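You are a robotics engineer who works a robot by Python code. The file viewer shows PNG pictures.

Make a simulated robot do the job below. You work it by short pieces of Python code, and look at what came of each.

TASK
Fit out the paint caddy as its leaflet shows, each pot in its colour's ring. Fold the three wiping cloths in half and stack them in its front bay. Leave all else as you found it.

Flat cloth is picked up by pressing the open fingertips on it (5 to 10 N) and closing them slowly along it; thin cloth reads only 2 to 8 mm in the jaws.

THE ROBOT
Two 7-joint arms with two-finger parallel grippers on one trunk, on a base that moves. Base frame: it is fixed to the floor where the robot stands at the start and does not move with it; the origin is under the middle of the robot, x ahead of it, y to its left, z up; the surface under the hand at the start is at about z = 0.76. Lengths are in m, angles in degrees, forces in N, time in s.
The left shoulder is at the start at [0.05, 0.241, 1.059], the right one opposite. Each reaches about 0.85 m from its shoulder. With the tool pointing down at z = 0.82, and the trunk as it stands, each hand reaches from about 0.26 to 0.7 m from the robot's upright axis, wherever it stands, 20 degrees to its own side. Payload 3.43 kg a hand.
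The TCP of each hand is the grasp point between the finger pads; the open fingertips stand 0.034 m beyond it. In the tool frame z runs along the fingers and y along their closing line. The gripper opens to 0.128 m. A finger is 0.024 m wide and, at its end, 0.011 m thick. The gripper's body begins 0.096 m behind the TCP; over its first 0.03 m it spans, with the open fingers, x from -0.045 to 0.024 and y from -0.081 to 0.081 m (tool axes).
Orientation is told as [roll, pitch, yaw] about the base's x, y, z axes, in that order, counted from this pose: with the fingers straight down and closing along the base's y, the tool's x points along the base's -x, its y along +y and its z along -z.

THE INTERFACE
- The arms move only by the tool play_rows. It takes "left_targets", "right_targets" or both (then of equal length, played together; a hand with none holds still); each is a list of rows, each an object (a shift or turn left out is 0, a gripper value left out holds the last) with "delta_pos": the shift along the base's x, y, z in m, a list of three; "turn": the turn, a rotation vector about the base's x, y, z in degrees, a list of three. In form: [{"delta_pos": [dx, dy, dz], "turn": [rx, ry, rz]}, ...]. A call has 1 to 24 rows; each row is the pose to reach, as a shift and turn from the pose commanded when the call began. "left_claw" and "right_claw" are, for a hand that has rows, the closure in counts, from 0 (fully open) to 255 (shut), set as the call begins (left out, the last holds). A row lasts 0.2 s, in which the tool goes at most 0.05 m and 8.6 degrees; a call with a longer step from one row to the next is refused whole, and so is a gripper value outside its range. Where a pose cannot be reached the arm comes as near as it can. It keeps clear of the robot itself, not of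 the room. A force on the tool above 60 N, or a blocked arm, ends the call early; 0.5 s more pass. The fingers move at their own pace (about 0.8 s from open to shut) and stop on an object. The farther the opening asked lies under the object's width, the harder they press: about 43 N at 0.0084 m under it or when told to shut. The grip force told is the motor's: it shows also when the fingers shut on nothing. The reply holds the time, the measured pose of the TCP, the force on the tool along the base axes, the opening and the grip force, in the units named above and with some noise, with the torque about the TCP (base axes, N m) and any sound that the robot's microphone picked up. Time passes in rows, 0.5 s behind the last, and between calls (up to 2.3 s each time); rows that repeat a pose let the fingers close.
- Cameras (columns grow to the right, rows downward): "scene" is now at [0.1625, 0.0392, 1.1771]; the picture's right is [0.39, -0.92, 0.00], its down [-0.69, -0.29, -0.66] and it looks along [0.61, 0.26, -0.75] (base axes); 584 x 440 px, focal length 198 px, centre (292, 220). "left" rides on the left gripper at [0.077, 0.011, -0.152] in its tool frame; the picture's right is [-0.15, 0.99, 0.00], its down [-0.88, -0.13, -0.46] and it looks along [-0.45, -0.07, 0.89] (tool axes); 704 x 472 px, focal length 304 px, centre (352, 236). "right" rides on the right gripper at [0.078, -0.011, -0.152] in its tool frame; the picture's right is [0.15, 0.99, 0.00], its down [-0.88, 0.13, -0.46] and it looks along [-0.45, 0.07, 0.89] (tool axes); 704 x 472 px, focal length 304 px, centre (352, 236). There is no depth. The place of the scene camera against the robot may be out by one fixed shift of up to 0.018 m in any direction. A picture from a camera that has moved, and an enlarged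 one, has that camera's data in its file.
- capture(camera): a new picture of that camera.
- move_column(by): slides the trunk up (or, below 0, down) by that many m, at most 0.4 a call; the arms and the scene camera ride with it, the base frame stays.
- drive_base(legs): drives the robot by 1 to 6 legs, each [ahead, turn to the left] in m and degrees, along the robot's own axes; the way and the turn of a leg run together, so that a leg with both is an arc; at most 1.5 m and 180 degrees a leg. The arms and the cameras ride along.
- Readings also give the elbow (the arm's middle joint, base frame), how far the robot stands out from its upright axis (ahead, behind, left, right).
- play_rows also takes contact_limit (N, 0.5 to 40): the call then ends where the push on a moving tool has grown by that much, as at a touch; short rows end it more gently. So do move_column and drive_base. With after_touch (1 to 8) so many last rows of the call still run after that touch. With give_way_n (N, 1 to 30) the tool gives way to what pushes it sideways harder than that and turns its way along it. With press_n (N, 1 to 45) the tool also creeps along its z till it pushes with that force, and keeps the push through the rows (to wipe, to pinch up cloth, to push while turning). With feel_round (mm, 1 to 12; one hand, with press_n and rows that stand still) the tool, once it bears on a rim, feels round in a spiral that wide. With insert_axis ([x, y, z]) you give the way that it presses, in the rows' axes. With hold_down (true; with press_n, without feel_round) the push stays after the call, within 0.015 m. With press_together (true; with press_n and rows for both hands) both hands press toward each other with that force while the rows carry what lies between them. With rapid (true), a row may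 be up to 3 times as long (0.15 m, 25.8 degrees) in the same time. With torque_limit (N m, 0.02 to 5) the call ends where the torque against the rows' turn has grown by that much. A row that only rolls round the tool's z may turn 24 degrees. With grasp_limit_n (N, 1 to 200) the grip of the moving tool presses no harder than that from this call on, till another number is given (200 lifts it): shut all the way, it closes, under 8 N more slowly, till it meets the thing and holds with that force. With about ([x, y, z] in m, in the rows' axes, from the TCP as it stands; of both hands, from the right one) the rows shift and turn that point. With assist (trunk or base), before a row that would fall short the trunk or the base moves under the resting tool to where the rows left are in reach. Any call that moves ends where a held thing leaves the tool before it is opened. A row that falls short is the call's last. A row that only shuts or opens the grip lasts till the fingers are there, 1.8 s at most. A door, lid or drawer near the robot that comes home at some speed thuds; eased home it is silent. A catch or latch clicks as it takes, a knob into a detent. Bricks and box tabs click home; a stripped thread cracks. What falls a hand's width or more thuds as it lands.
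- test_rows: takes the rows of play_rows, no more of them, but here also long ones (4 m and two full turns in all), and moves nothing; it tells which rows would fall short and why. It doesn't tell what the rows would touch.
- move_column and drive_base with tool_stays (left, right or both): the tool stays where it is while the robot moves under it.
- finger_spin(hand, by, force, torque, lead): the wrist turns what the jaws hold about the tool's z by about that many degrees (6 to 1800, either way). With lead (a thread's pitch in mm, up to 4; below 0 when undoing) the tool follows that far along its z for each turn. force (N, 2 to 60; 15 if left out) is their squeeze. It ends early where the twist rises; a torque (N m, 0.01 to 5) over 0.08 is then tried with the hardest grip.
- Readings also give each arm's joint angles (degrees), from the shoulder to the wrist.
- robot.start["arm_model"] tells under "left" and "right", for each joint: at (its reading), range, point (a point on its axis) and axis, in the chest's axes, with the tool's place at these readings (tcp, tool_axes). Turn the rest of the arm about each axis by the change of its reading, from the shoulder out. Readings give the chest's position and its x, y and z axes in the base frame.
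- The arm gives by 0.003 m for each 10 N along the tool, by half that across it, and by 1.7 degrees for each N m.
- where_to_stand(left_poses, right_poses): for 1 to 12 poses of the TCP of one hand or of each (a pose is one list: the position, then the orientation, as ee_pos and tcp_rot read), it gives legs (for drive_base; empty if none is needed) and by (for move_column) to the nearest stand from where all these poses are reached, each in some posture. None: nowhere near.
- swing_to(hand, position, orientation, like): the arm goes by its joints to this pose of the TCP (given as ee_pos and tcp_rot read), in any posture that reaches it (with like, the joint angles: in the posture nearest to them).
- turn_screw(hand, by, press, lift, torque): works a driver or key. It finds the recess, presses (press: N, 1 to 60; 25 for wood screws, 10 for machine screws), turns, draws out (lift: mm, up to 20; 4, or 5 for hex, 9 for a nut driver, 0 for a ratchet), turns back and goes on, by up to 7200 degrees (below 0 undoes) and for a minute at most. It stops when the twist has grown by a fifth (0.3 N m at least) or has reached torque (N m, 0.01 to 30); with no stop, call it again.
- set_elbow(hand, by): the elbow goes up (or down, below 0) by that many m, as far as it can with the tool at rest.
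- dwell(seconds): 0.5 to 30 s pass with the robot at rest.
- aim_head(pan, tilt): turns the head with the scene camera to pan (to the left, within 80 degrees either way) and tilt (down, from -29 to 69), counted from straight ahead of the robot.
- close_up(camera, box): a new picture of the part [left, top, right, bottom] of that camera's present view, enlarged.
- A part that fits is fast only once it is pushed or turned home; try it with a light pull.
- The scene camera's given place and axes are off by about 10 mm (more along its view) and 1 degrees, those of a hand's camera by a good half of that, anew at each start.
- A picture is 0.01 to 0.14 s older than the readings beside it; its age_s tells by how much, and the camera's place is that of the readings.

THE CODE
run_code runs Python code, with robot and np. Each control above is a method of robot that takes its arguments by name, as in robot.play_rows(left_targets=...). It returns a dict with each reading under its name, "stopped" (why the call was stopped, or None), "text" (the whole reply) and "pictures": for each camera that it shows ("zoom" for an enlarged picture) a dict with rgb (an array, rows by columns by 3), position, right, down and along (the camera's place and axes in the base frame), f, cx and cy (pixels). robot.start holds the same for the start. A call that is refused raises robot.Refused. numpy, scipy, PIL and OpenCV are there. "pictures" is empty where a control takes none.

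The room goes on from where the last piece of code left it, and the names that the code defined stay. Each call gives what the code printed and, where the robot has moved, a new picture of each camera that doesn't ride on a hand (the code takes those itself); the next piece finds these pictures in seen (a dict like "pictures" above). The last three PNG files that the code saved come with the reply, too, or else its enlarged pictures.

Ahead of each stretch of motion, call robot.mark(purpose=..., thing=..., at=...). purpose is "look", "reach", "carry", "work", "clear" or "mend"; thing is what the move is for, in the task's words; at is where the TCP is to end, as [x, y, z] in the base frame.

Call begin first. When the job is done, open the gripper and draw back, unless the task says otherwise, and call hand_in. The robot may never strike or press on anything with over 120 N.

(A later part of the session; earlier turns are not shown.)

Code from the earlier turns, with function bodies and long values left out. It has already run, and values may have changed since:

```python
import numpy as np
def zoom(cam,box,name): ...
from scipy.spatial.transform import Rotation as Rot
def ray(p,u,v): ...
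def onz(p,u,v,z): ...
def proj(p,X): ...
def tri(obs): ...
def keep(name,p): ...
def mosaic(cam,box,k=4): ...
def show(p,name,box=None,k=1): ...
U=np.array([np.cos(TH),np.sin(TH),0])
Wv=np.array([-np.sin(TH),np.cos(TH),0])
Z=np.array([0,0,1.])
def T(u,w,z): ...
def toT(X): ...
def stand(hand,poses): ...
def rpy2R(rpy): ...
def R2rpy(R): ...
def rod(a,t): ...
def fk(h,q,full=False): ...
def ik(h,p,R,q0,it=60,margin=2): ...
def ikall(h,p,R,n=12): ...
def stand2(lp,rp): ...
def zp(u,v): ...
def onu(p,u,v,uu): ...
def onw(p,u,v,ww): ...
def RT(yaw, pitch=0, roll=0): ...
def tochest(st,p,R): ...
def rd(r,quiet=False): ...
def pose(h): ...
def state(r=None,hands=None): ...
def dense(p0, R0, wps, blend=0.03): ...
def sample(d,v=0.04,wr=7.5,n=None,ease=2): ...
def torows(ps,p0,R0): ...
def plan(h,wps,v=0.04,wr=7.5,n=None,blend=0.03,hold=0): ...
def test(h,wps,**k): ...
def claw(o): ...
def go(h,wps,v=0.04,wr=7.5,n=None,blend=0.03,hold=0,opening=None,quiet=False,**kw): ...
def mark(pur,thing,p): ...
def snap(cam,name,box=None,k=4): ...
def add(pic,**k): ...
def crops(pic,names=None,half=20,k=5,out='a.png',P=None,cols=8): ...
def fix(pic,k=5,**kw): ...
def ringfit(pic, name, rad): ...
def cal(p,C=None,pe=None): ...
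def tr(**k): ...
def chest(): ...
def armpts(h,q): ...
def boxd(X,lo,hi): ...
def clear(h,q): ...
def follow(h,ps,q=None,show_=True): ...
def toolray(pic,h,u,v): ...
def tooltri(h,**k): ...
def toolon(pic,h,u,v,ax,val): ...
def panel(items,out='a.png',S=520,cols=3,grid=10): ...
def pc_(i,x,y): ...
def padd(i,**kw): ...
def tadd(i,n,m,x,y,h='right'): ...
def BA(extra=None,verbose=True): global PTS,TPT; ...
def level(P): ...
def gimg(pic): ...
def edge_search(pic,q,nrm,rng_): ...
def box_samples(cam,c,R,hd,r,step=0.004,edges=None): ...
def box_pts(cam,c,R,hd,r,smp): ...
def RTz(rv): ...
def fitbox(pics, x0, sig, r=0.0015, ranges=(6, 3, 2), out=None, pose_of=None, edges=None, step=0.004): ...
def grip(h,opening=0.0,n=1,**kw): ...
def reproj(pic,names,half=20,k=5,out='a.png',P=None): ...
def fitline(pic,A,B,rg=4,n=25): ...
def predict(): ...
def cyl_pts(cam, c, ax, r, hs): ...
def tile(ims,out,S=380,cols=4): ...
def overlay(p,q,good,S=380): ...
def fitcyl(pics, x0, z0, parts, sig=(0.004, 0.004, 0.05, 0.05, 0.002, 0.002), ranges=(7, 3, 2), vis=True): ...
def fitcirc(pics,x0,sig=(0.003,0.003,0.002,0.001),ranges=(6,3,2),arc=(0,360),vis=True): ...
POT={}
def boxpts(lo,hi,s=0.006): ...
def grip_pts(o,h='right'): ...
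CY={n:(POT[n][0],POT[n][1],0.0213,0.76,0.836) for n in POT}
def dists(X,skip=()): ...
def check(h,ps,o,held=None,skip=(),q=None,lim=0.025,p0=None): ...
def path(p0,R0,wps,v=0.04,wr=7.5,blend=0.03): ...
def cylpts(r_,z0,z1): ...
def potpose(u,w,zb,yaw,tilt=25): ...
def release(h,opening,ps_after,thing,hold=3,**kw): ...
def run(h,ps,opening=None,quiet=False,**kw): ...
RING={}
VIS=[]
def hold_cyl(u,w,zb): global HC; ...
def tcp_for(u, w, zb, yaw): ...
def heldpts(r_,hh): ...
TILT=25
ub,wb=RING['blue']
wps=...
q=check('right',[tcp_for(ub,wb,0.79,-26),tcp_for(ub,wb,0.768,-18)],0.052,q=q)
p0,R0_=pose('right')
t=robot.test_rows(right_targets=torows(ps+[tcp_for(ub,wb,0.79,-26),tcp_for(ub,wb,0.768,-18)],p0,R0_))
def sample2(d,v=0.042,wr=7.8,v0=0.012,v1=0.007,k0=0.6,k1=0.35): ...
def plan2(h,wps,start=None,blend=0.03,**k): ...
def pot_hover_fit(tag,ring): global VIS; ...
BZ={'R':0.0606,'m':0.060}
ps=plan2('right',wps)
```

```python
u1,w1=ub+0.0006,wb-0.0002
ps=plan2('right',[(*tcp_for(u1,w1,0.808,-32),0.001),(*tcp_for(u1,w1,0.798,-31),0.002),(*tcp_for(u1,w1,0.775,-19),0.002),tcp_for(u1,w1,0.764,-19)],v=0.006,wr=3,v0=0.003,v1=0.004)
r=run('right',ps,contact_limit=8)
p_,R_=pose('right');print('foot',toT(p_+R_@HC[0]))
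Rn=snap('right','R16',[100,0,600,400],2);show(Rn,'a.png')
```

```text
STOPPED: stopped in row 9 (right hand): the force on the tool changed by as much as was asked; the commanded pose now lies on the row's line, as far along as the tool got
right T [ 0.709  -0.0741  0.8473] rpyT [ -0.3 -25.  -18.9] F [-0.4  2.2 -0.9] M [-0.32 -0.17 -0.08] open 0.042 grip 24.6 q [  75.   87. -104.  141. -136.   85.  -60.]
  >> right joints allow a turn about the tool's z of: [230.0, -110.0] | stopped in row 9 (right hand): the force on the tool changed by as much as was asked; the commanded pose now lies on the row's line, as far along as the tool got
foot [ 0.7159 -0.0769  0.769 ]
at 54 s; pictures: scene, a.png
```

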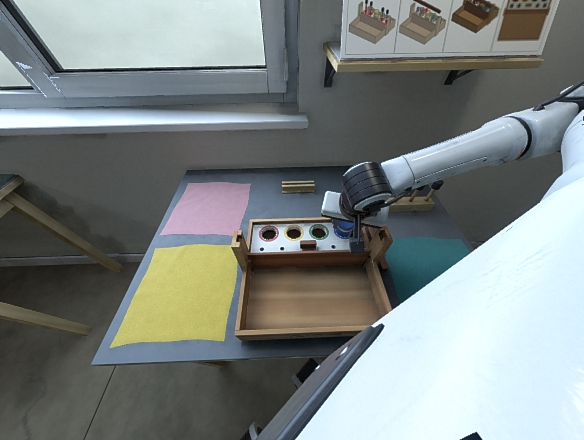

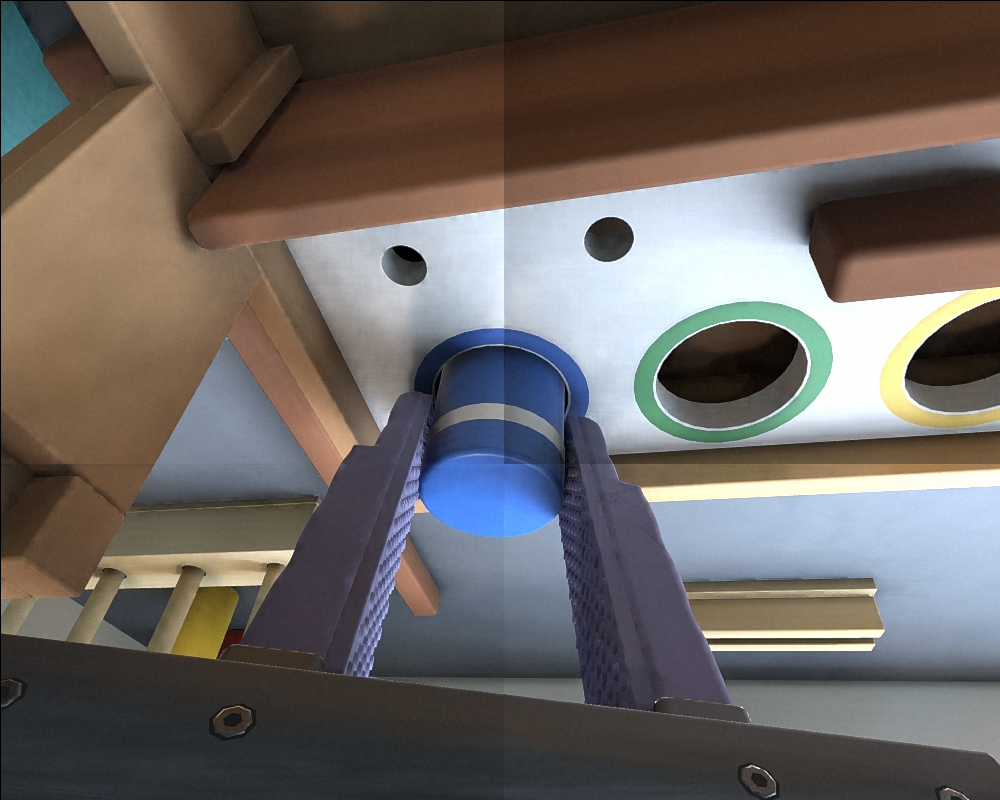

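```python
CY['blue']=(*RING['blue'],0.0213,0.768,0.844)
p_,R_=pose('right')
out1=plan2('right',[(p_+Z*0.022+U*0.002,RT(-24,25),0.008),(p_+Z*0.05+U*0.025-Wv*0.008,RT(-26,25))],v1=0.02)
q=check('right',out1,0.052)
pG,RG=potpose(*POT['green'][:2],0.76,-22)
in1=plan2('right',[(T(0.80,-0.14,0.925),RG,0.04),(pG+Z*0.065-U*0.015+Wv*0.012,RG,0.03),(pG,RG)],start=out1[-1],v0=0.02)
q=check('right',in1,0.068,q=q)
```

```text
3 rows; end q [  82.   90.  -97.  139. -123.   92.  -63.] j7 -63.0 -58.0 near: {'finger-rear': (0.013, 0), 'finger-rwall': (0.013, 0), 'finger-plate': (0.018, 0), 'finger-blue': (0.004, 0)}
10 rows; end q [  80.   98. -103.   99. -119.   58. -105.] j7 -106.0 -70.0 near: {'finger-d1': (0.003, 3), 'finger-green': (0.011, 6), 'finger-d2': (0.011, 9), 'finger-bar': (0.024, 9)}
at 54 s; pictures: none, as the robot has not moved
```

```python
in1=plan2('right',[(T(0.79,-0.13,0.935),RG,0.04),(T(0.865,-0.205,0.935),RG,0.025),(pG+Z*0.04-U*0.008+Wv*0.003,RG,0.02),(pG,RG)],start=out1[-1],v0=0.02)
q=check('right',in1,0.062)
```

```text
11 rows; end q [  81.   98. -104.   99. -119.   58. -105.] j7 -107.0 -70.0 near: {'finger-d1': (0.021, 10), 'finger-d2': (0.013, 10), 'finger-green': (0.01, 8), 'finger-bar': (0.025, 10)}
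at 54 s; pictures: none, as the robot has not moved
```

```python
r=release('right',0.052,out1,'blue pot')
mark('reach','green pot',pG)
r=run('right',in1,opening=0.062)
def pot_grasp_fit(tag,n):
    global VIS
    Rn=snap('right','R'+tag,[100,0,600,400],3);mn=snap('scene','m'+tag,[220,140,460,290],6)
    VIS=[];hd=toT(pose('right')[1][:,2]);a0=np.degrees(np.arctan2(-hd[1],-hd[0]))
    xb=fitcirc(['R'+tag],[*POT[n][:2],0.8206,0.0213],sig=(0.002,0.002,1e-5,1e-5),arc=(a0-55,a0+55),ranges=(10,4,2))
    xc=fitcyl(['R'+tag],[*POT[n][:2],0,0,0.0213],0.76,[(0.004,0.055)],sig=(0.001,0.002,1e-4,1e-4,1e-4),ranges=(5,2))
    print('prior',POT[n][:2]);tile(VIS,'c.png');show(Rn,'a.png',k=0.6);show(mn,'b.png',k=0.8)
    return xb
xb=pot_grasp_fit('17','green')
```

```text
right T [ 0.9052 -0.2312  0.8383] rpyT [  0.3 -25.5 -22.2] F [-0.4  1.  -1.9] M [-0.24 -0.27 -0.04] open 0.0619 grip 0.0 q [  76.   98.  -99.   99. -119.   57. -104.]
  >> right joints allow a turn about the tool's z of: [280.0, -70.0]
circ [ 0.9098 -0.2323  0.8206  0.0213] n 35 inl 35
cyl [ 0.9122 -0.2331 -0.     -0.      0.0213] n 19 inl 16
prior [ 0.9122 -0.2336]
at 58 s; pictures: scene, c.png, a.png, b.png
```

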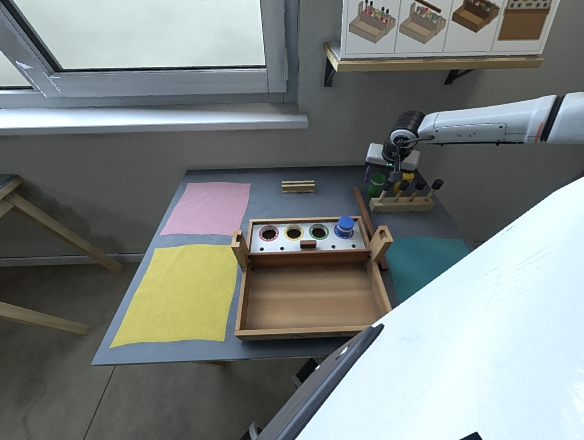

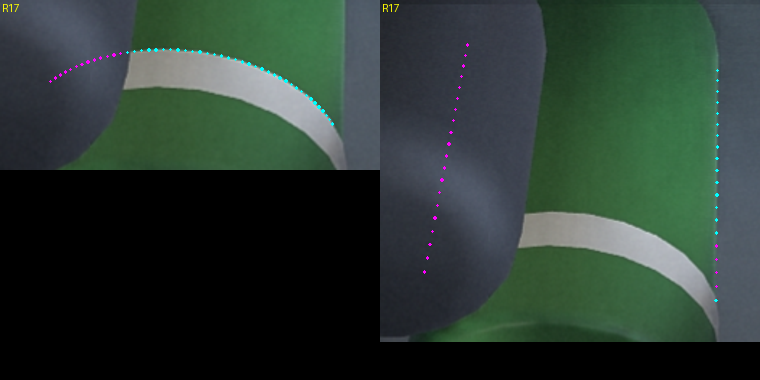

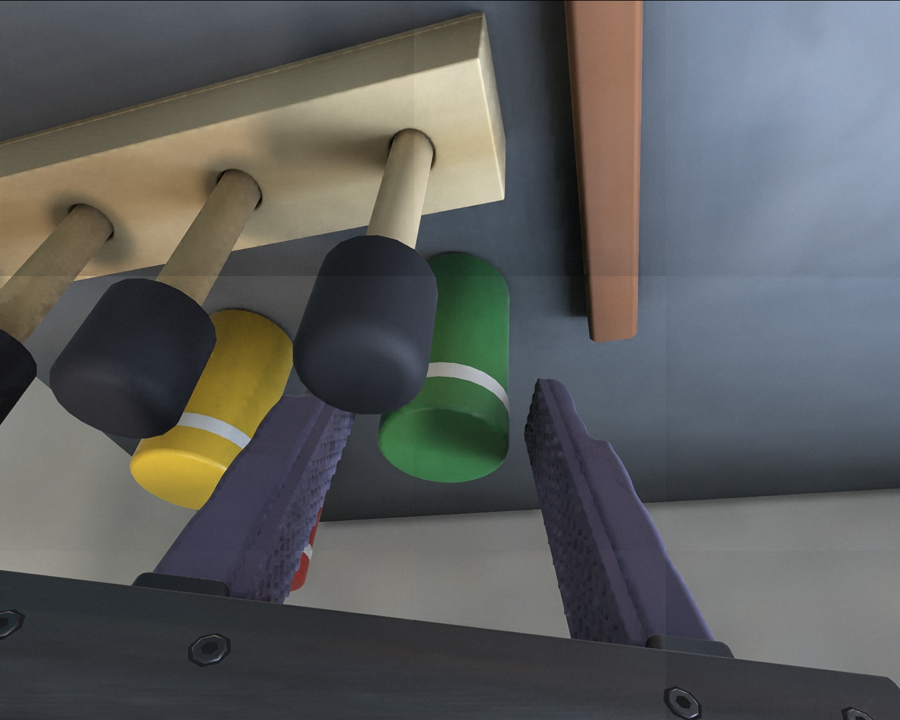

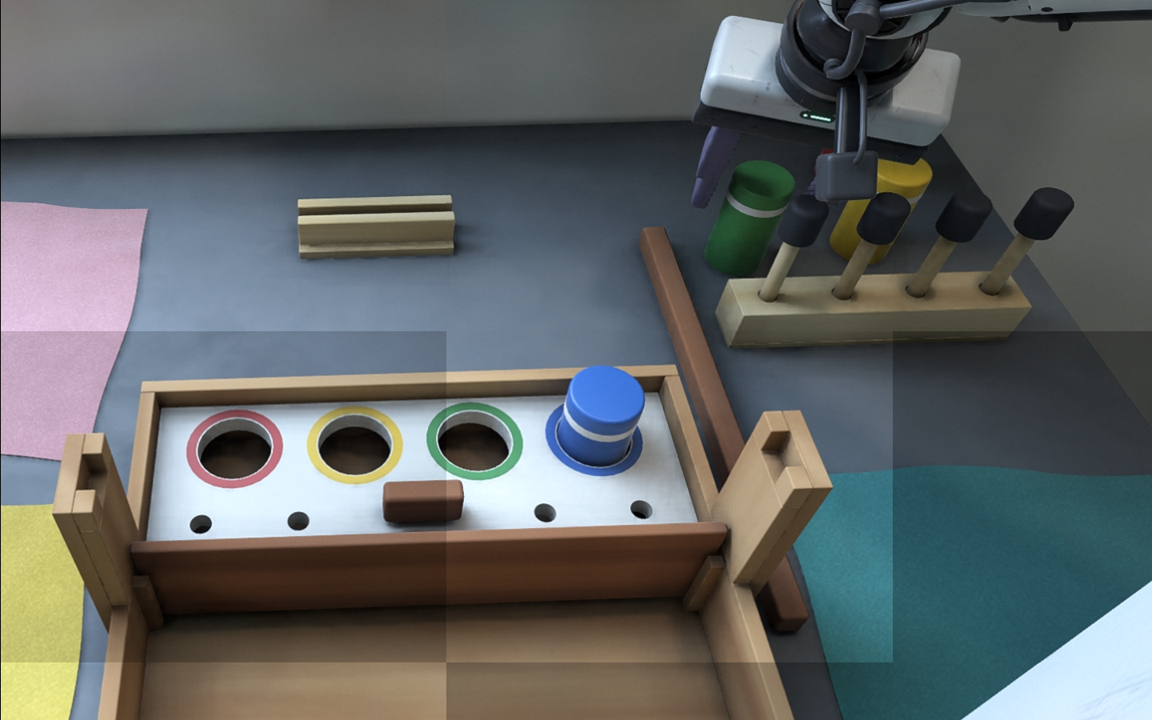

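```python
r=grip('right',0.0)
hold_cyl(0.9116,-0.2332,0.76);del CY['green']
BZ={'R':0.0593,'m':0.0595}
ug,wg=RING['green']
wps=[(*tcp_for(0.912,-0.231,0.790,-22),0.015),(*tcp_for(0.895,-0.155,0.805,-20),0.04),(*tcp_for(0.80,-0.03,0.836,-15),0.04),(*tcp_for(ug,wg,0.836,-12),0.008),tcp_for(ug,wg,0.811,-12)]
ps=plan2('right',wps)
q=check('right',ps,0.042,held=heldpts(0.0213,0.076))
q=check('right',[tcp_for(ug,wg,0.768,-12)],0.052,q=q)
```

```text
right T [ 0.9057 -0.2313  0.8384] rpyT [  0.1 -25.  -22.1] F [ 1.1  0.4 -1.1] M [ 0.05  0.03 -0.02] open 0.0422 grip 19.0 q [  76.   98.  -99.   99. -118.   58. -104.]
  >> right joints allow a turn about the tool's z of: [280.0, -70.0]
13 rows; end q [  78.   75.  -94.  140. -126.   94.  -62.] j7 -106.0 -62.0 near: {'held-bar': (0.016, 1), 'finger-d1': (0.025, 2), 'held-rear': (0.011, 11), 'held-plate': (0.005, 12), 'held-knob': (0.023, 11), 'finger-blue': (0.023, 12)}
1 rows; end q [  73.   74.  -98.  137. -134.   89.  -59.] j7 -59.0 -59.0 near: {'finger-rear': (0.006, 0), 'finger-plate': (0.004, 0), 'finger-blue': (0.012, 0)}
at 59 s; pictures: scene
```

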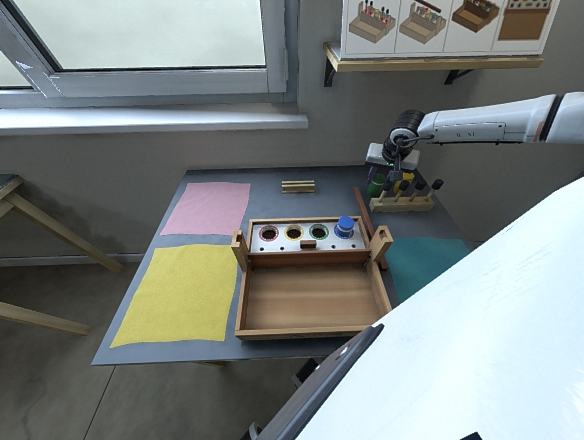

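```python
def pot_hover_fit(tag,ring):
    global VIS
    Rn=snap('right','R'+tag,[100,0,600,400],3);mn=snap('scene','m'+tag,[220,170,420,290],6)
    p_,R_=pose('right');c=toT(p_+R_@HC[0]);a=toT(R_@HC[1]);print('predicted foot',c,'axis',a)
    VIS=[];p='R'+tag;hd=toT(R_[:,2]);a0=np.degrees(np.arctan2(-hd[1],-hd[0]))
    xr=fitcirc([p],[*ring,0.8052,0.0289],sig=(0.002,0.002,1e-5,1e-5),arc=(a0-110,a0+110),ranges=(5,2))
    xc=fitcyl([p],[c[0],c[1],a[0],a[1],0.0213],c[2],[(0.004,0.045)],sig=(0.0005,0.002,0.005,0.01,1e-4),ranges=(5,2))
    xb=fitcirc([p],[c[0]+a[0]*0.06,c[1]+a[1]*0.06,c[2]+0.0593,0.0213],sig=(0.002,0.002,1e-5,1e-5),arc=(a0-50,a0+50),ranges=(9,4,2))
    xf=fitcirc([p],[c[0],c[1],c[2]+0.0005,0.0205],sig=(0.002,0.002,1e-5,1e-5),arc=(a0-60,a0+60),ranges=(6,3,2))
    print('ring',(xr[:2]-ring).round(4),'side-ring',(xc[:2]-xr[:2]).round(4),'band-ring',(xb[:2]-xr[:2]).round(4),'foot edge-ring',(xf[:2]-xr[:2]).round(4))
    tile(VIS,'c.png');show(Rn,'a.png',k=0.6)
    return xr,xc,xb,xf,c
mark('carry','green pot',tcp_for(ug,wg,0.768,-12)[0])
r=run('right',ps)
F=pot_hover_fit('18',RING['green'])
```

```text
right T [ 0.7083 -0.0029  0.8887] rpyT [ -0.1 -25.3 -11.7] F [-0.1  0.  -1.3] M [-0.02  0.01 -0.02] open 0.0422 grip 24.8 q [  78.   75.  -95.  140. -127.   94.  -61.]
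  >> right joints allow a turn about the tool's z of: [240.0, -110.0]
predicted foot [ 0.7148 -0.0043  0.8103] axis [-0.0045  0.0042  1.    ]
circ [ 0.715  -0.0036  0.8052  0.0289] n 48 inl 46
cyl [ 0.7151 -0.0035 -0.0033  0.0005  0.0212] n 25 inl 22
circ [ 0.7142 -0.0035  0.8696  0.0213] n 48 inl 48
circ [ 0.7141 -0.0033  0.8108  0.0205] n 48 inl 40
ring [-0.0003  0.0006] side-ring [0.0001 0.0001] band-ring [-0.0008  0.0001] foot edge-ring [-0.0008  0.0004]
at 62 s; pictures: scene, c.png, a.png
```

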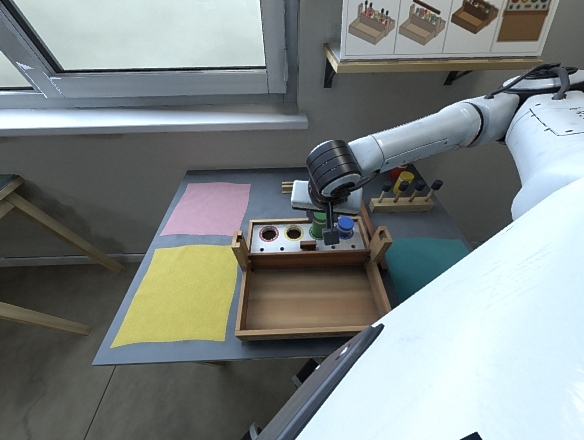

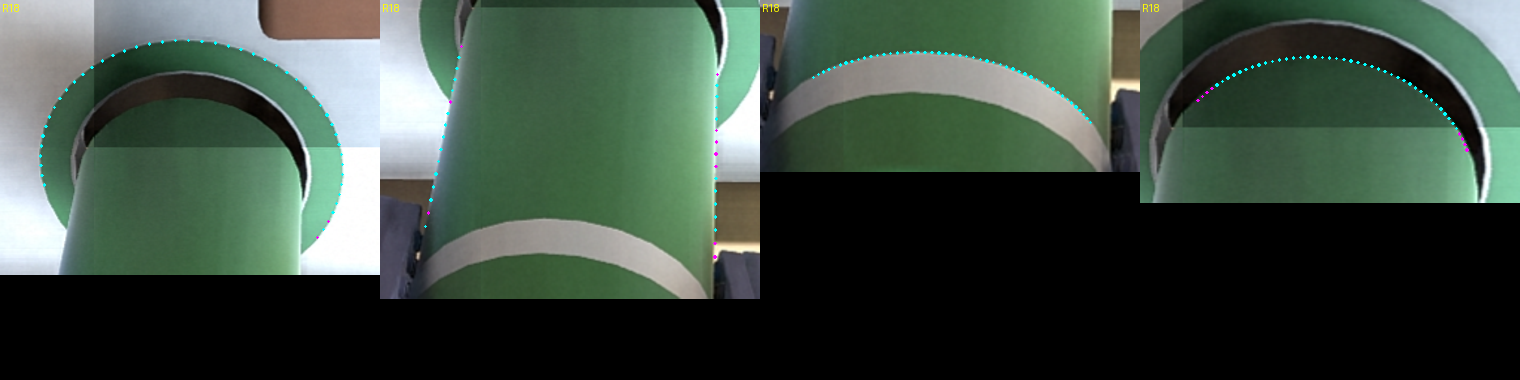

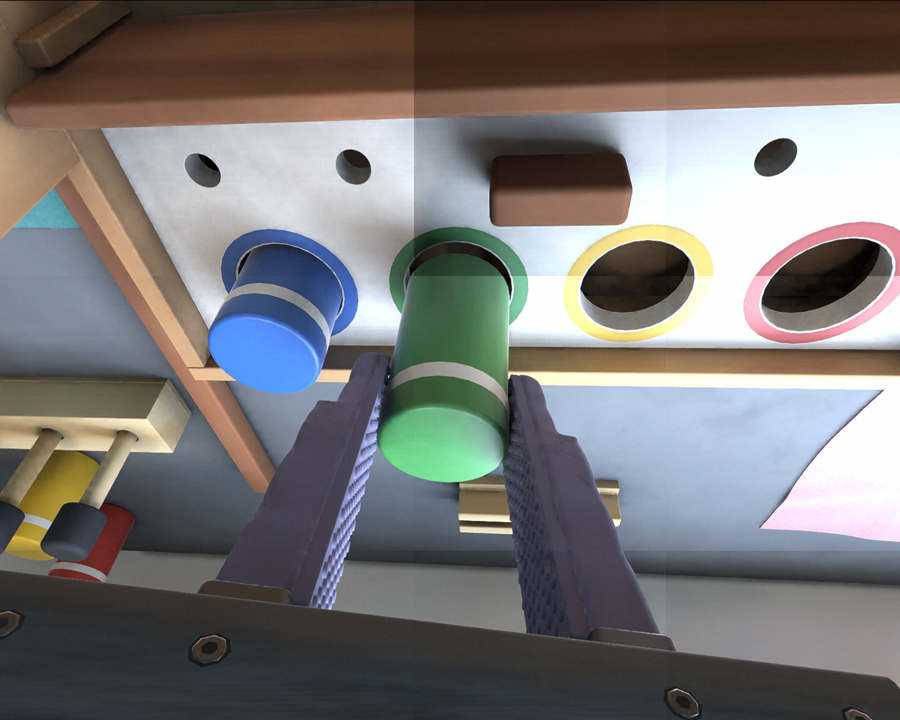

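```python
def insert_pot(F,du,dw,yaw):
    c=F[4];u1,w1=c[0]+du,c[1]+dw
    ps=plan2('right',[(*tcp_for(u1,w1,0.807,yaw),0.001),tcp_for(u1,w1,0.764,yaw)],v=0.0065,wr=3,v0=0.003,v1=0.004)
    r=run('right',ps,contact_limit=8)
    p_,R_=pose('right');c=toT(p_+R_@HC[0]);print('foot',c);return c
c=insert_pot(F,0.0004,-0.0001,-12)
CY['green']=(*RING['green'],0.0213,0.768,0.844)
p_,R_=pose('right')
out1=plan2('right',[(p_+Z*0.022+U*0.002,RT(-14,25),0.008),(p_+Z*0.058+U*0.02-Wv*0.004,RT(-18,25))],v1=0.02)
q=check('right',out1,0.052)
pY,RY=potpose(*POT['yellow'][:2],0.76,-24)
in1=plan2('right',[(T(0.79,-0.14,0.935),RY,0.04),(T(0.862,-0.30,0.937),RY,0.025),(pY+Z*0.04-U*0.008+Wv*0.003,RY,0.02),(pY,RY)],start=out1[-1],v0=0.02)
q=check('right',in1,0.06,q=q)
```

```text
STOPPED: stopped in row 8 (right hand): the force on the tool changed by as much as was asked; the commanded pose now lies on the row's line, as far along as the tool got
right T [ 0.7094 -0.0031  0.8474] rpyT [  0.2 -25.1 -11.9] F [1.  1.  0.8] M [-0.14  0.13  0.08] open 0.0422 grip 24.9 q [  76.   74. -102.  137. -133.   89.  -59.]
  >> right joints allow a turn about the tool's z of: [240.0, -120.0] | stopped in row 8 (right hand): the force on the tool changed by as much as was asked; the commanded pose now lies on the row's line, as far along as the tool got
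foot [ 0.7157 -0.0041  0.769 ]
3 rows; end q [  84.   75.  -95.  136. -121.   96.  -61.] j7 -61.0 -59.0 near: {'finger-rear': (0.017, 0), 'finger-plate': (0.02, 0), 'finger-blue': (0.012, 0), 'finger-green': (0.005, 0)}
14 rows; end q [  86.  105. -108.   88. -111.   52. -121.] j7 -123.0 -65.0 near: {'finger-d2': (0.024, 6), 'finger-d3': (0.021, 8), 'finger-yellow': (0.008, 11), 'finger-d4': (0.021, 13)}
at 65 s; pictures: scene
```

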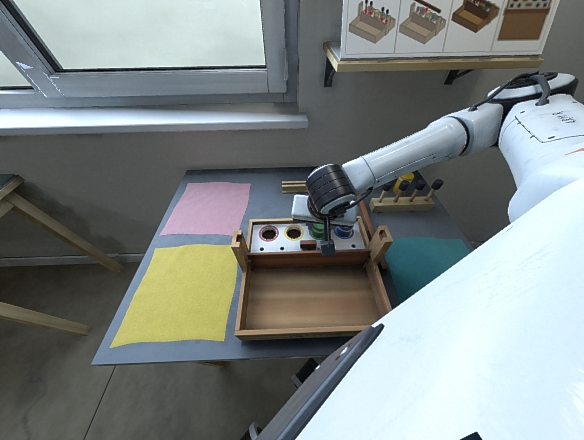

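```python
r=release('right',0.052,out1,'green pot')
mark('reach','yellow pot',pY)
r=run('right',in1,opening=0.062)
def pot_grasp_fit(tag,n):
    global VIS
    Rn=snap('right','R'+tag,[100,0,600,400],3);mn=snap('scene','m'+tag,[220,140,460,290],6)
    VIS=[];hd=toT(pose('right')[1][:,2]);a0=np.degrees(np.arctan2(-hd[1],-hd[0]))
    xb=fitcirc(['R'+tag],[*POT[n][:2],0.8193,0.0213],sig=(0.002,0.002,1e-5,1e-5),arc=(a0-55,a0+55),ranges=(10,4,2))
    print('prior',POT[n][:2]);tile(VIS,'c.png');show(Rn,'a.png',k=0.6);show(mn,'b.png',k=0.8)
    return xb
xb=pot_grasp_fit('19','yellow')
```

```text
right T [ 0.9126 -0.333   0.8381] rpyT [ -0.1 -25.1 -23.9] F [ 1.4  0.9 -0.1] M [ 0.02  0.27 -0.08] open 0.0621 grip 0.0 q [  82.  104. -107.   88. -111.   51. -121.]
  >> right joints allow a turn about the tool's z of: [300.0, -50.0]
circ [ 0.9193 -0.3342  0.8193  0.0213] n 48 inl 48
prior [ 0.9197 -0.3355]
at 70 s; pictures: scene, c.png, a.png, b.png
```

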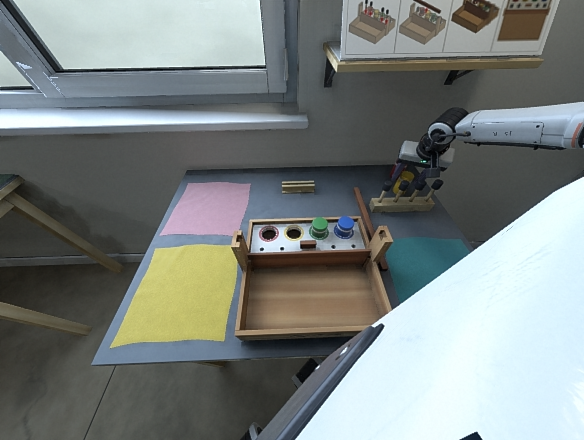

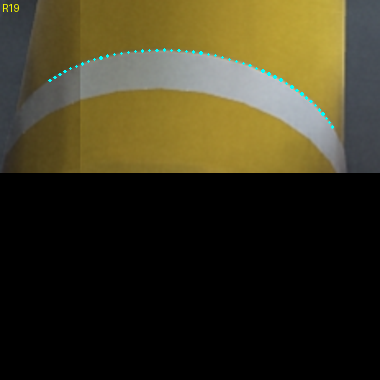

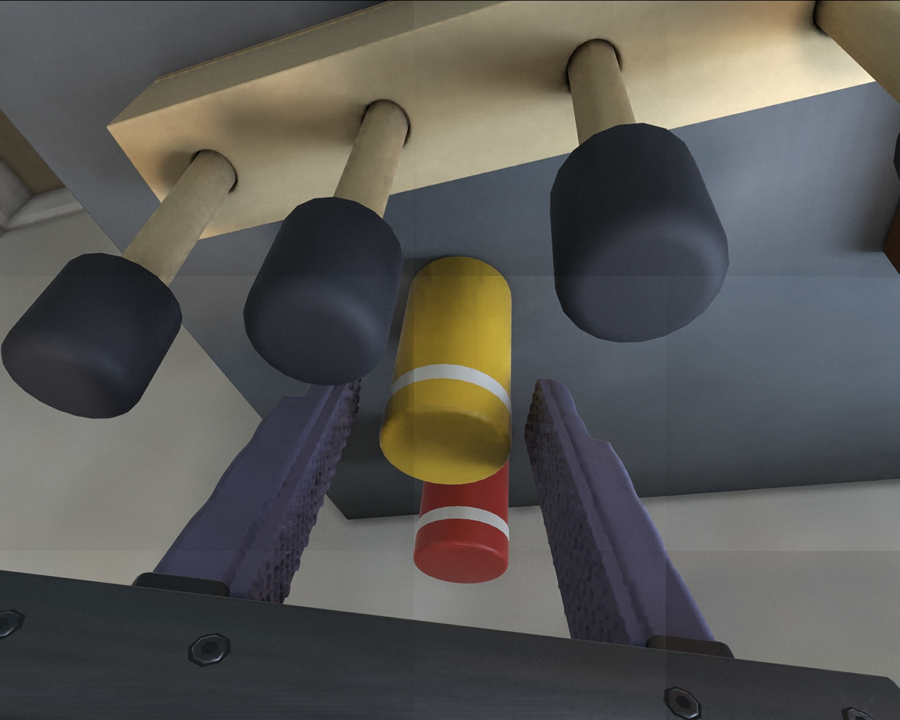

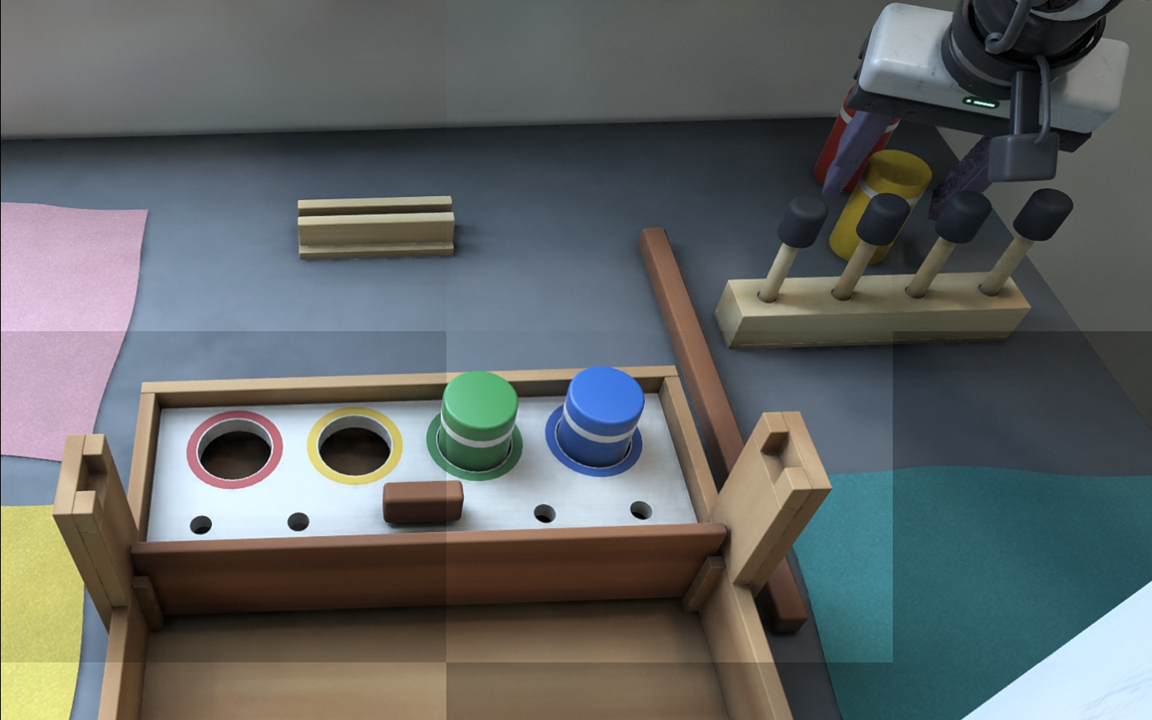

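```python
r=grip('right',0.0)
hold_cyl(0.9195,-0.3346,0.76);del CY['yellow']
uy,wy=RING['yellow']
wps=[(*tcp_for(0.919,-0.332,0.790,-24),0.015),(*tcp_for(0.905,-0.17,0.805,-18),0.06),(*tcp_for(0.80,0.045,0.837,-5),0.05),(*tcp_for(uy,wy,0.836,0),0.008),tcp_for(uy,wy,0.811,0)]
ps=plan2('right',wps)
q=check('right',ps,0.042,held=heldpts(0.0213,0.076))
q=check('right',[tcp_for(uy,wy,0.768,0)],0.052,q=q)
```

```text
right T [ 0.9126 -0.332   0.8383] rpyT [ -0.1 -25.1 -23.9] F [ 1.3  0.3 -3.7] M [-0.03 -0.01 -0.21] open 0.0424 grip 25.3 q [  82.  104. -107.   88. -111.   51. -121.]
  >> right joints allow a turn about the tool's z of: [300.0, -50.0]
17 rows; end q [  84.   63.  -99.  134. -125.   92.  -67.] j7 -122.0 -67.0 near: {'finger-d1': (0.024, 4), 'held-bar': (0.025, 4), 'held-rear': (0.011, 15), 'held-plate': (0.005, 16), 'held-knob': (0.023, 15), 'finger-green': (0.021, 16)}
1 rows; end q [  78.   62. -102.  131. -132.   88.  -64.] j7 -64.0 -64.0 near: {'finger-rear': (0.014, 0), 'finger-plate': (0.004, 0), 'finger-green': (0.014, 0)}
at 72 s; pictures: scene
```

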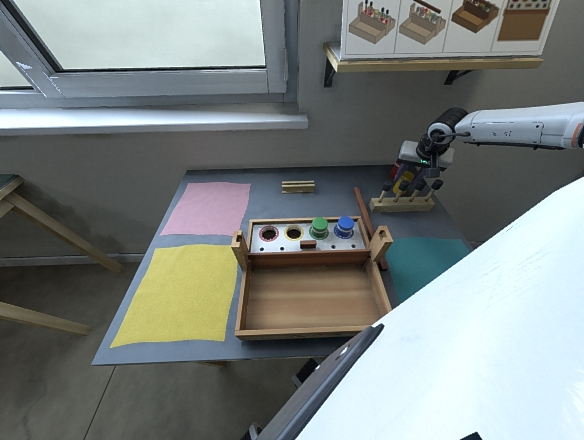

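```python
mark('carry','yellow pot',tcp_for(uy,wy,0.768,0)[0])
r=run('right',ps)
F=pot_hover_fit('20',RING['yellow'])
```

```text
right T [0.7088 0.0681 0.8893] rpyT [  0.3 -25.   -0.2] F [ 2.3  0.6 -2.1] M [ 0.07  0.27 -0.1 ] open 0.0422 grip 25.2 q [  85.   64. -100.  134. -125.   91.  -66.]
  >> right joints allow a turn about the tool's z of: [260.0, -110.0]
predicted foot [0.716  0.0685 0.811 ] axis [ 0.0017 -0.0063  1.    ]
circ [0.7154 0.0685 0.8052 0.0289] n 48 inl 42
cyl [ 0.7162  0.0696  0.0031 -0.0099  0.0213] n 24 inl 15
circ [0.7158 0.0687 0.8703 0.0213] n 48 inl 48
circ [0.7157 0.0695 0.8115 0.0205] n 48 inl 40
ring [-0.0004  0.0006] side-ring [0.0007 0.0011] band-ring [0.0003 0.0001] foot edge-ring [0.0002 0.001 ]
at 75 s; pictures: scene, c.png, a.png
```

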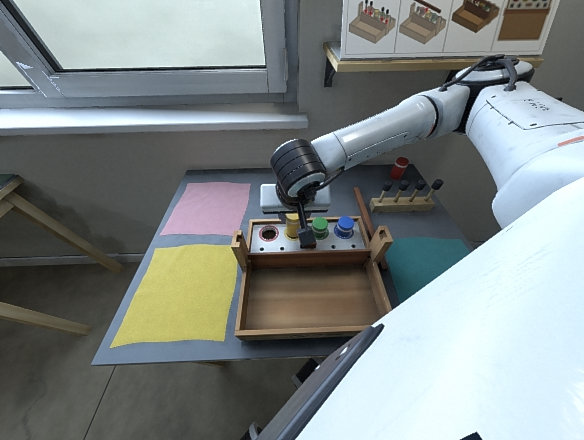

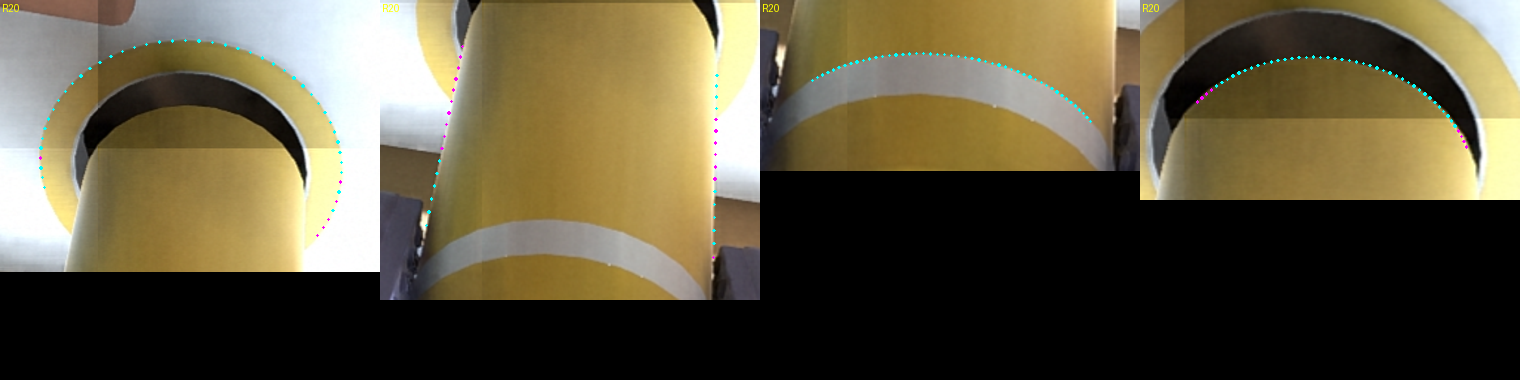

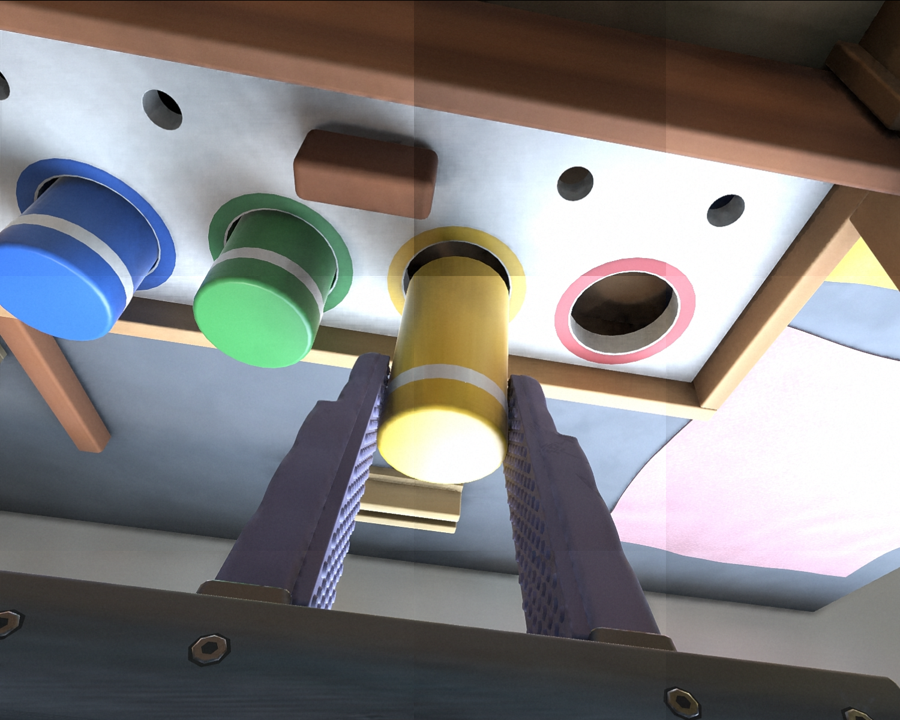

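```python
c=insert_pot(F,-0.0004,-0.0008,0)
CY['yellow']=(*RING['yellow'],0.0213,0.768,0.844)
VIS=[];xr_=fitcirc(['R19','m19','R9'],[*POT['red'][:2],0.8193,0.0213],sig=(0.002,0.002,1e-5,1e-5),arc=(110,210),ranges=(6,3,2),vis=False)
p_,R_=pose('right')
out1=plan2('right',[(p_+Z*0.022+U*0.002,RT(-2,25),0.008),(p_+Z*0.058+U*0.02-Wv*0.004,RT(-6,25))],v1=0.02)
q=check('right',out1,0.052)
pR,RR=potpose(*POT['red'][:2],0.76,-28,27)
hb=RR@np.array([-1.,0,0]);hb[2]=0;hb/=np.linalg.norm(hb)
in1=plan2('right',[(T(0.84,-0.09,0.905),RT(-20,27),0.05),(T(0.905,-0.20,0.875),RR,0.05),(pR-hb*0.065+Z*0.012,RR,0.03),(pR,RR)],start=out1[-1],v0=0.02)
q=check('right',in1,0.068,q=q)
```

```text
STOPPED: stopped in row 8 (right hand): the force on the tool changed by as much as was asked; the commanded pose now lies on the row's line, as far along as the tool got
right T [0.7084 0.0677 0.8473] rpyT [ -0.3 -25.4   0.1] F [-0.3 -0.4 -0.3] M [ 0.01 -0.    0.16] open 0.0422 grip 24.9 q [  81.   61. -105.  132. -132.   87.  -64.]
  >> right joints allow a turn about the tool's z of: [280.0, -120.0] | stopped in row 8 (right hand): the force on the tool changed by as much as was asked; the commanded pose now lies on the row's line, as far along as the tool got
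foot [0.7162 0.0674 0.769 ]
circ [ 1.0055 -0.3526  0.8193  0.0213] n 86 inl 60
3 rows; end q [  88.   64.  -99.  131. -120.   93.  -65.] j7 -65.0 -64.0 near: {'finger-rear': (0.021, 0), 'finger-plate': (0.02, 0), 'finger-green': (0.013, 1), 'finger-yellow': (0.004, 0)}
16 rows; end q [  84.   89. -109.   62. -100.   48. -129.] j7 -129.0 -68.0 near: {'finger-d1': (0.012, 7), 'finger-red': (0.013, 15)}
at 78 s; pictures: scene
```

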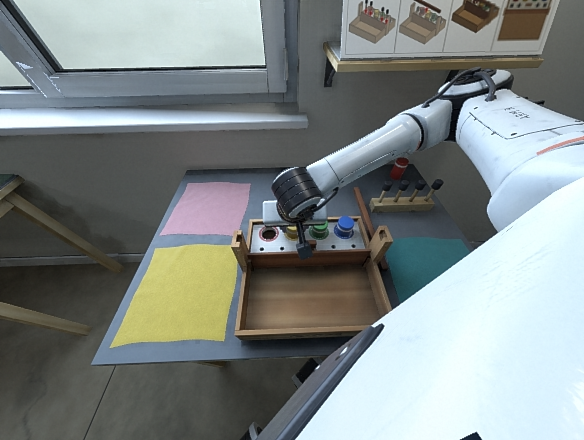

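```python
in1=plan2('right',[(T(0.855,-0.07,0.905),RT(-20,27),0.05),(T(0.922,-0.20,0.875),RR,0.05),(pR-hb*0.062+Z*0.012,RR,0.03),(pR,RR)],start=out1[-1],v0=0.02)
q=check('right',in1,0.068,lim=0.035)
r=release('right',0.052,out1,'yellow pot')
mark('reach','red pot',pR)
r=run('right',in1,opening=0.068)
xb=pot_grasp_fit('21','red')
```

```text
16 rows; end q [  83.   89. -109.   62. -100.   48. -129.] j7 -129.0 -68.0 near: {'finger-green': (0.026, 0), 'finger-yellow': (0.032, 0), 'finger-d1': (0.026, 7), 'arm-shelf': (0.033, 8), 'finger-red': (0.013, 15)}
right T [ 0.9987 -0.3495  0.8386] rpyT [ -0.1 -26.8 -27.8] F [-2.   0.4 -0.6] M [-0.25 -0.33  0.12] open 0.0673 grip 0.1 q [  79.   89. -104.   62. -100.   48. -130.]
  >> right joints allow a turn about the tool's z of: [300.0, -40.0]
circ [ 1.0049 -0.3525  0.8193  0.0213] n 48 inl 48
prior [ 1.0054 -0.3538]
at 84 s; pictures: scene, c.png, a.png, b.png
```

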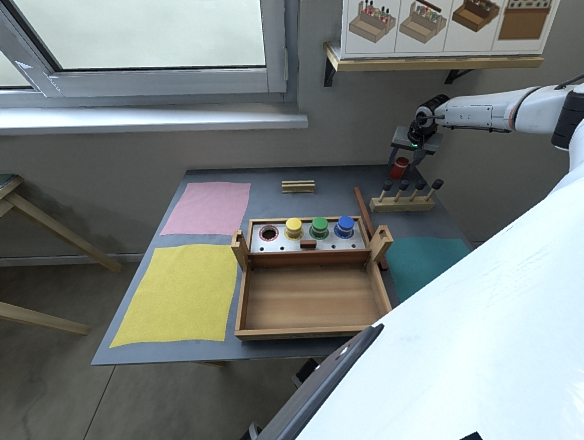

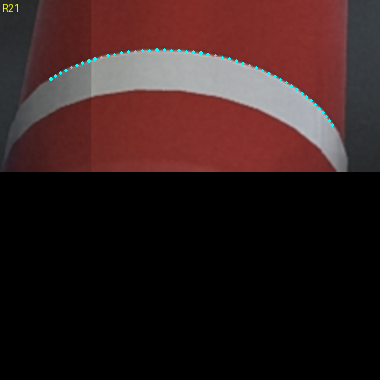

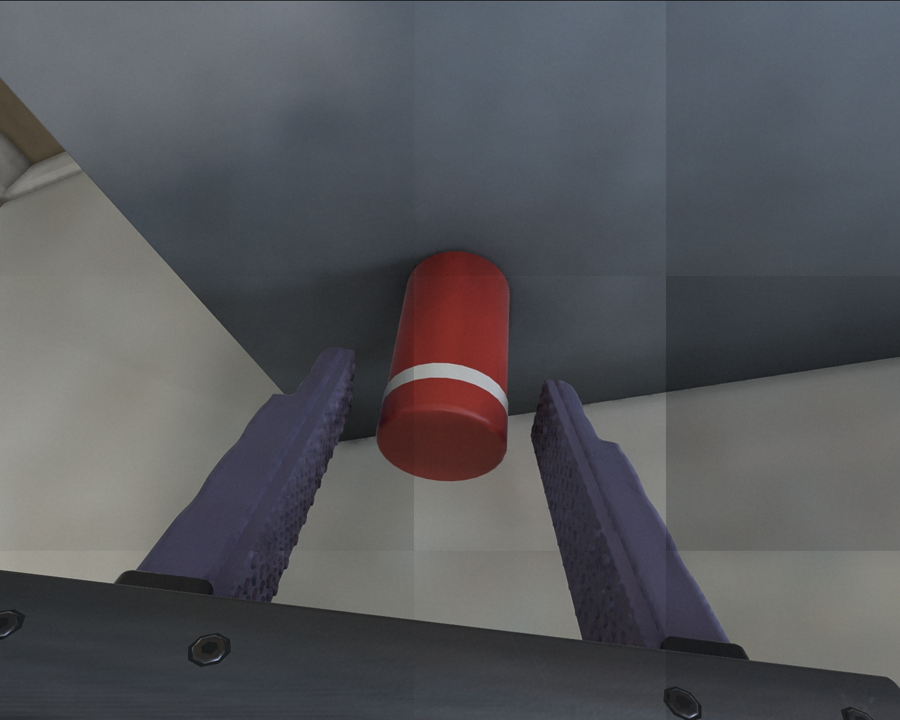

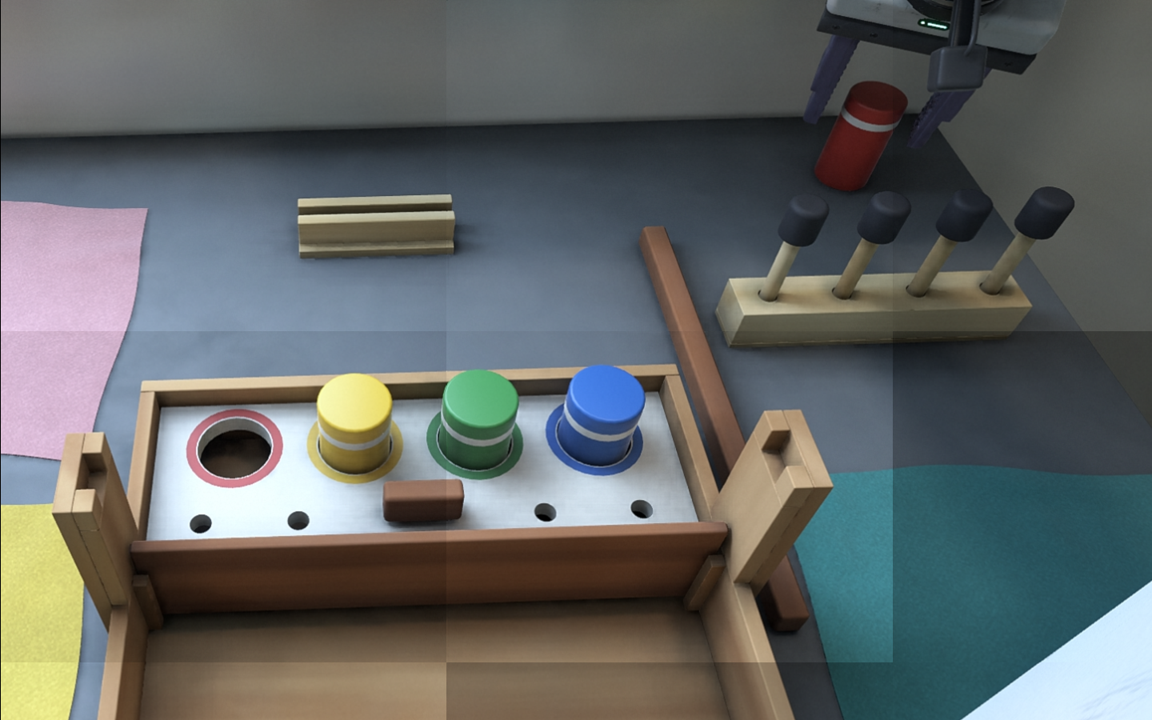

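```python
r=grip('right',0.0)
TILT=26.8
hold_cyl(1.0052,-0.3529,0.76);del CY['red']
ur,wr_=RING['red']
wps=[(*tcp_for(1.0,-0.349,0.777,-28),0.010),(*tcp_for(0.93,-0.20,0.802,-18),0.06),(*tcp_for(0.805,0.115,0.838,12),0.05),(*tcp_for(ur,wr_,0.836,18),0.008),tcp_for(ur,wr_,0.811,18)]
ps=plan2('right',wps)
q=check('right',ps,0.042,held=heldpts(0.0213,0.076))
q=check('right',[tcp_for(ur,wr_,0.768,18)],0.052,q=q)
```

```text
right T [ 0.9985 -0.3495  0.8387] rpyT [ -0.1 -26.9 -27.8] F [-3.6 -0.9 -1. ] M [-0.   -0.68  0.31] open 0.042 grip 24.7 q [  79.   89. -104.   62. -100.   48. -130.]
  >> right joints allow a turn about the tool's z of: [300.0, -40.0]
19 rows; end q [  83.   55.  -97.  129. -128.   86.  -81.] j7 -128.0 -81.0 near: {'arm-shelf': (0.023, 1), 'held-bar': (0.021, 4), 'held-rear': (0.01, 17), 'held-plate': (0.005, 18), 'finger-yellow': (0.023, 18)}
1 rows; end q [  78.   54. -101.  126. -135.   82.  -79.] j7 -79.0 -79.0 near: {'finger-lpost': (0.023, 0), 'finger-rear': (0.003, 0), 'finger-lwall': (0.008, 0), 'finger-plate': (0.005, 0), 'finger-yellow': (0.01, 0), 'body-lpost': (0.012, 0)}
at 86 s; pictures: scene
```

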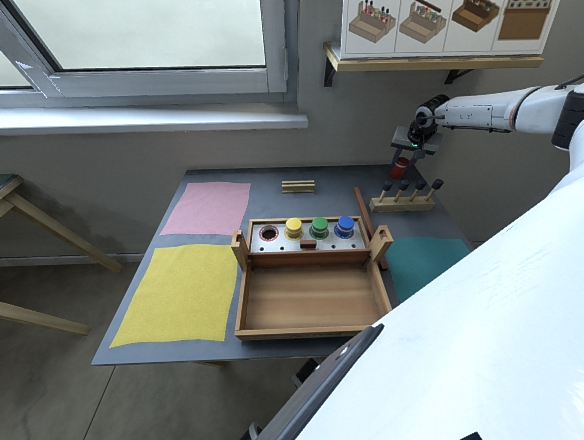

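```python
wps=[(*tcp_for(1.0,-0.349,0.777,-28),0.010),(*tcp_for(0.93,-0.20,0.802,-18),0.06),(*tcp_for(0.805,0.115,0.838,10),0.05),(*tcp_for(ur,wr_,0.836,15),0.008),tcp_for(ur,wr_,0.811,15)]
ps=plan2('right',wps)
mark('carry','red pot',tcp_for(ur,wr_,0.768,15)[0])
r=run('right',ps)
F=pot_hover_fit('22',RING['red'])
```

```text
right T [0.7092 0.1381 0.8888] rpyT [ -0.3 -27.2  15. ] F [-0.3 -0.  -1.5] M [-0.03 -0.02 -0.14] open 0.042 grip 25.1 q [  86.   54. -100.  128. -127.   87.  -76.]
  >> right joints allow a turn about the tool's z of: [280.0, -110.0]
predicted foot [0.717  0.1398 0.8101] axis [-0.0059  0.0017  1.    ]
circ [0.7157 0.1406 0.8052 0.0289] n 48 inl 40
cyl [ 0.7174  0.1408 -0.0069  0.0075  0.0212] n 29 inl 25
circ [0.7158 0.1408 0.8694 0.0213] n 48 inl 48
circ [0.7162 0.1409 0.8106 0.0205] n 48 inl 44
ring [-0.0007  0.0004] side-ring [0.0017 0.0002] band-ring [0.0001 0.0002] foot edge-ring [0.0005 0.0003]
at 90 s; pictures: scene, c.png, a.png
```

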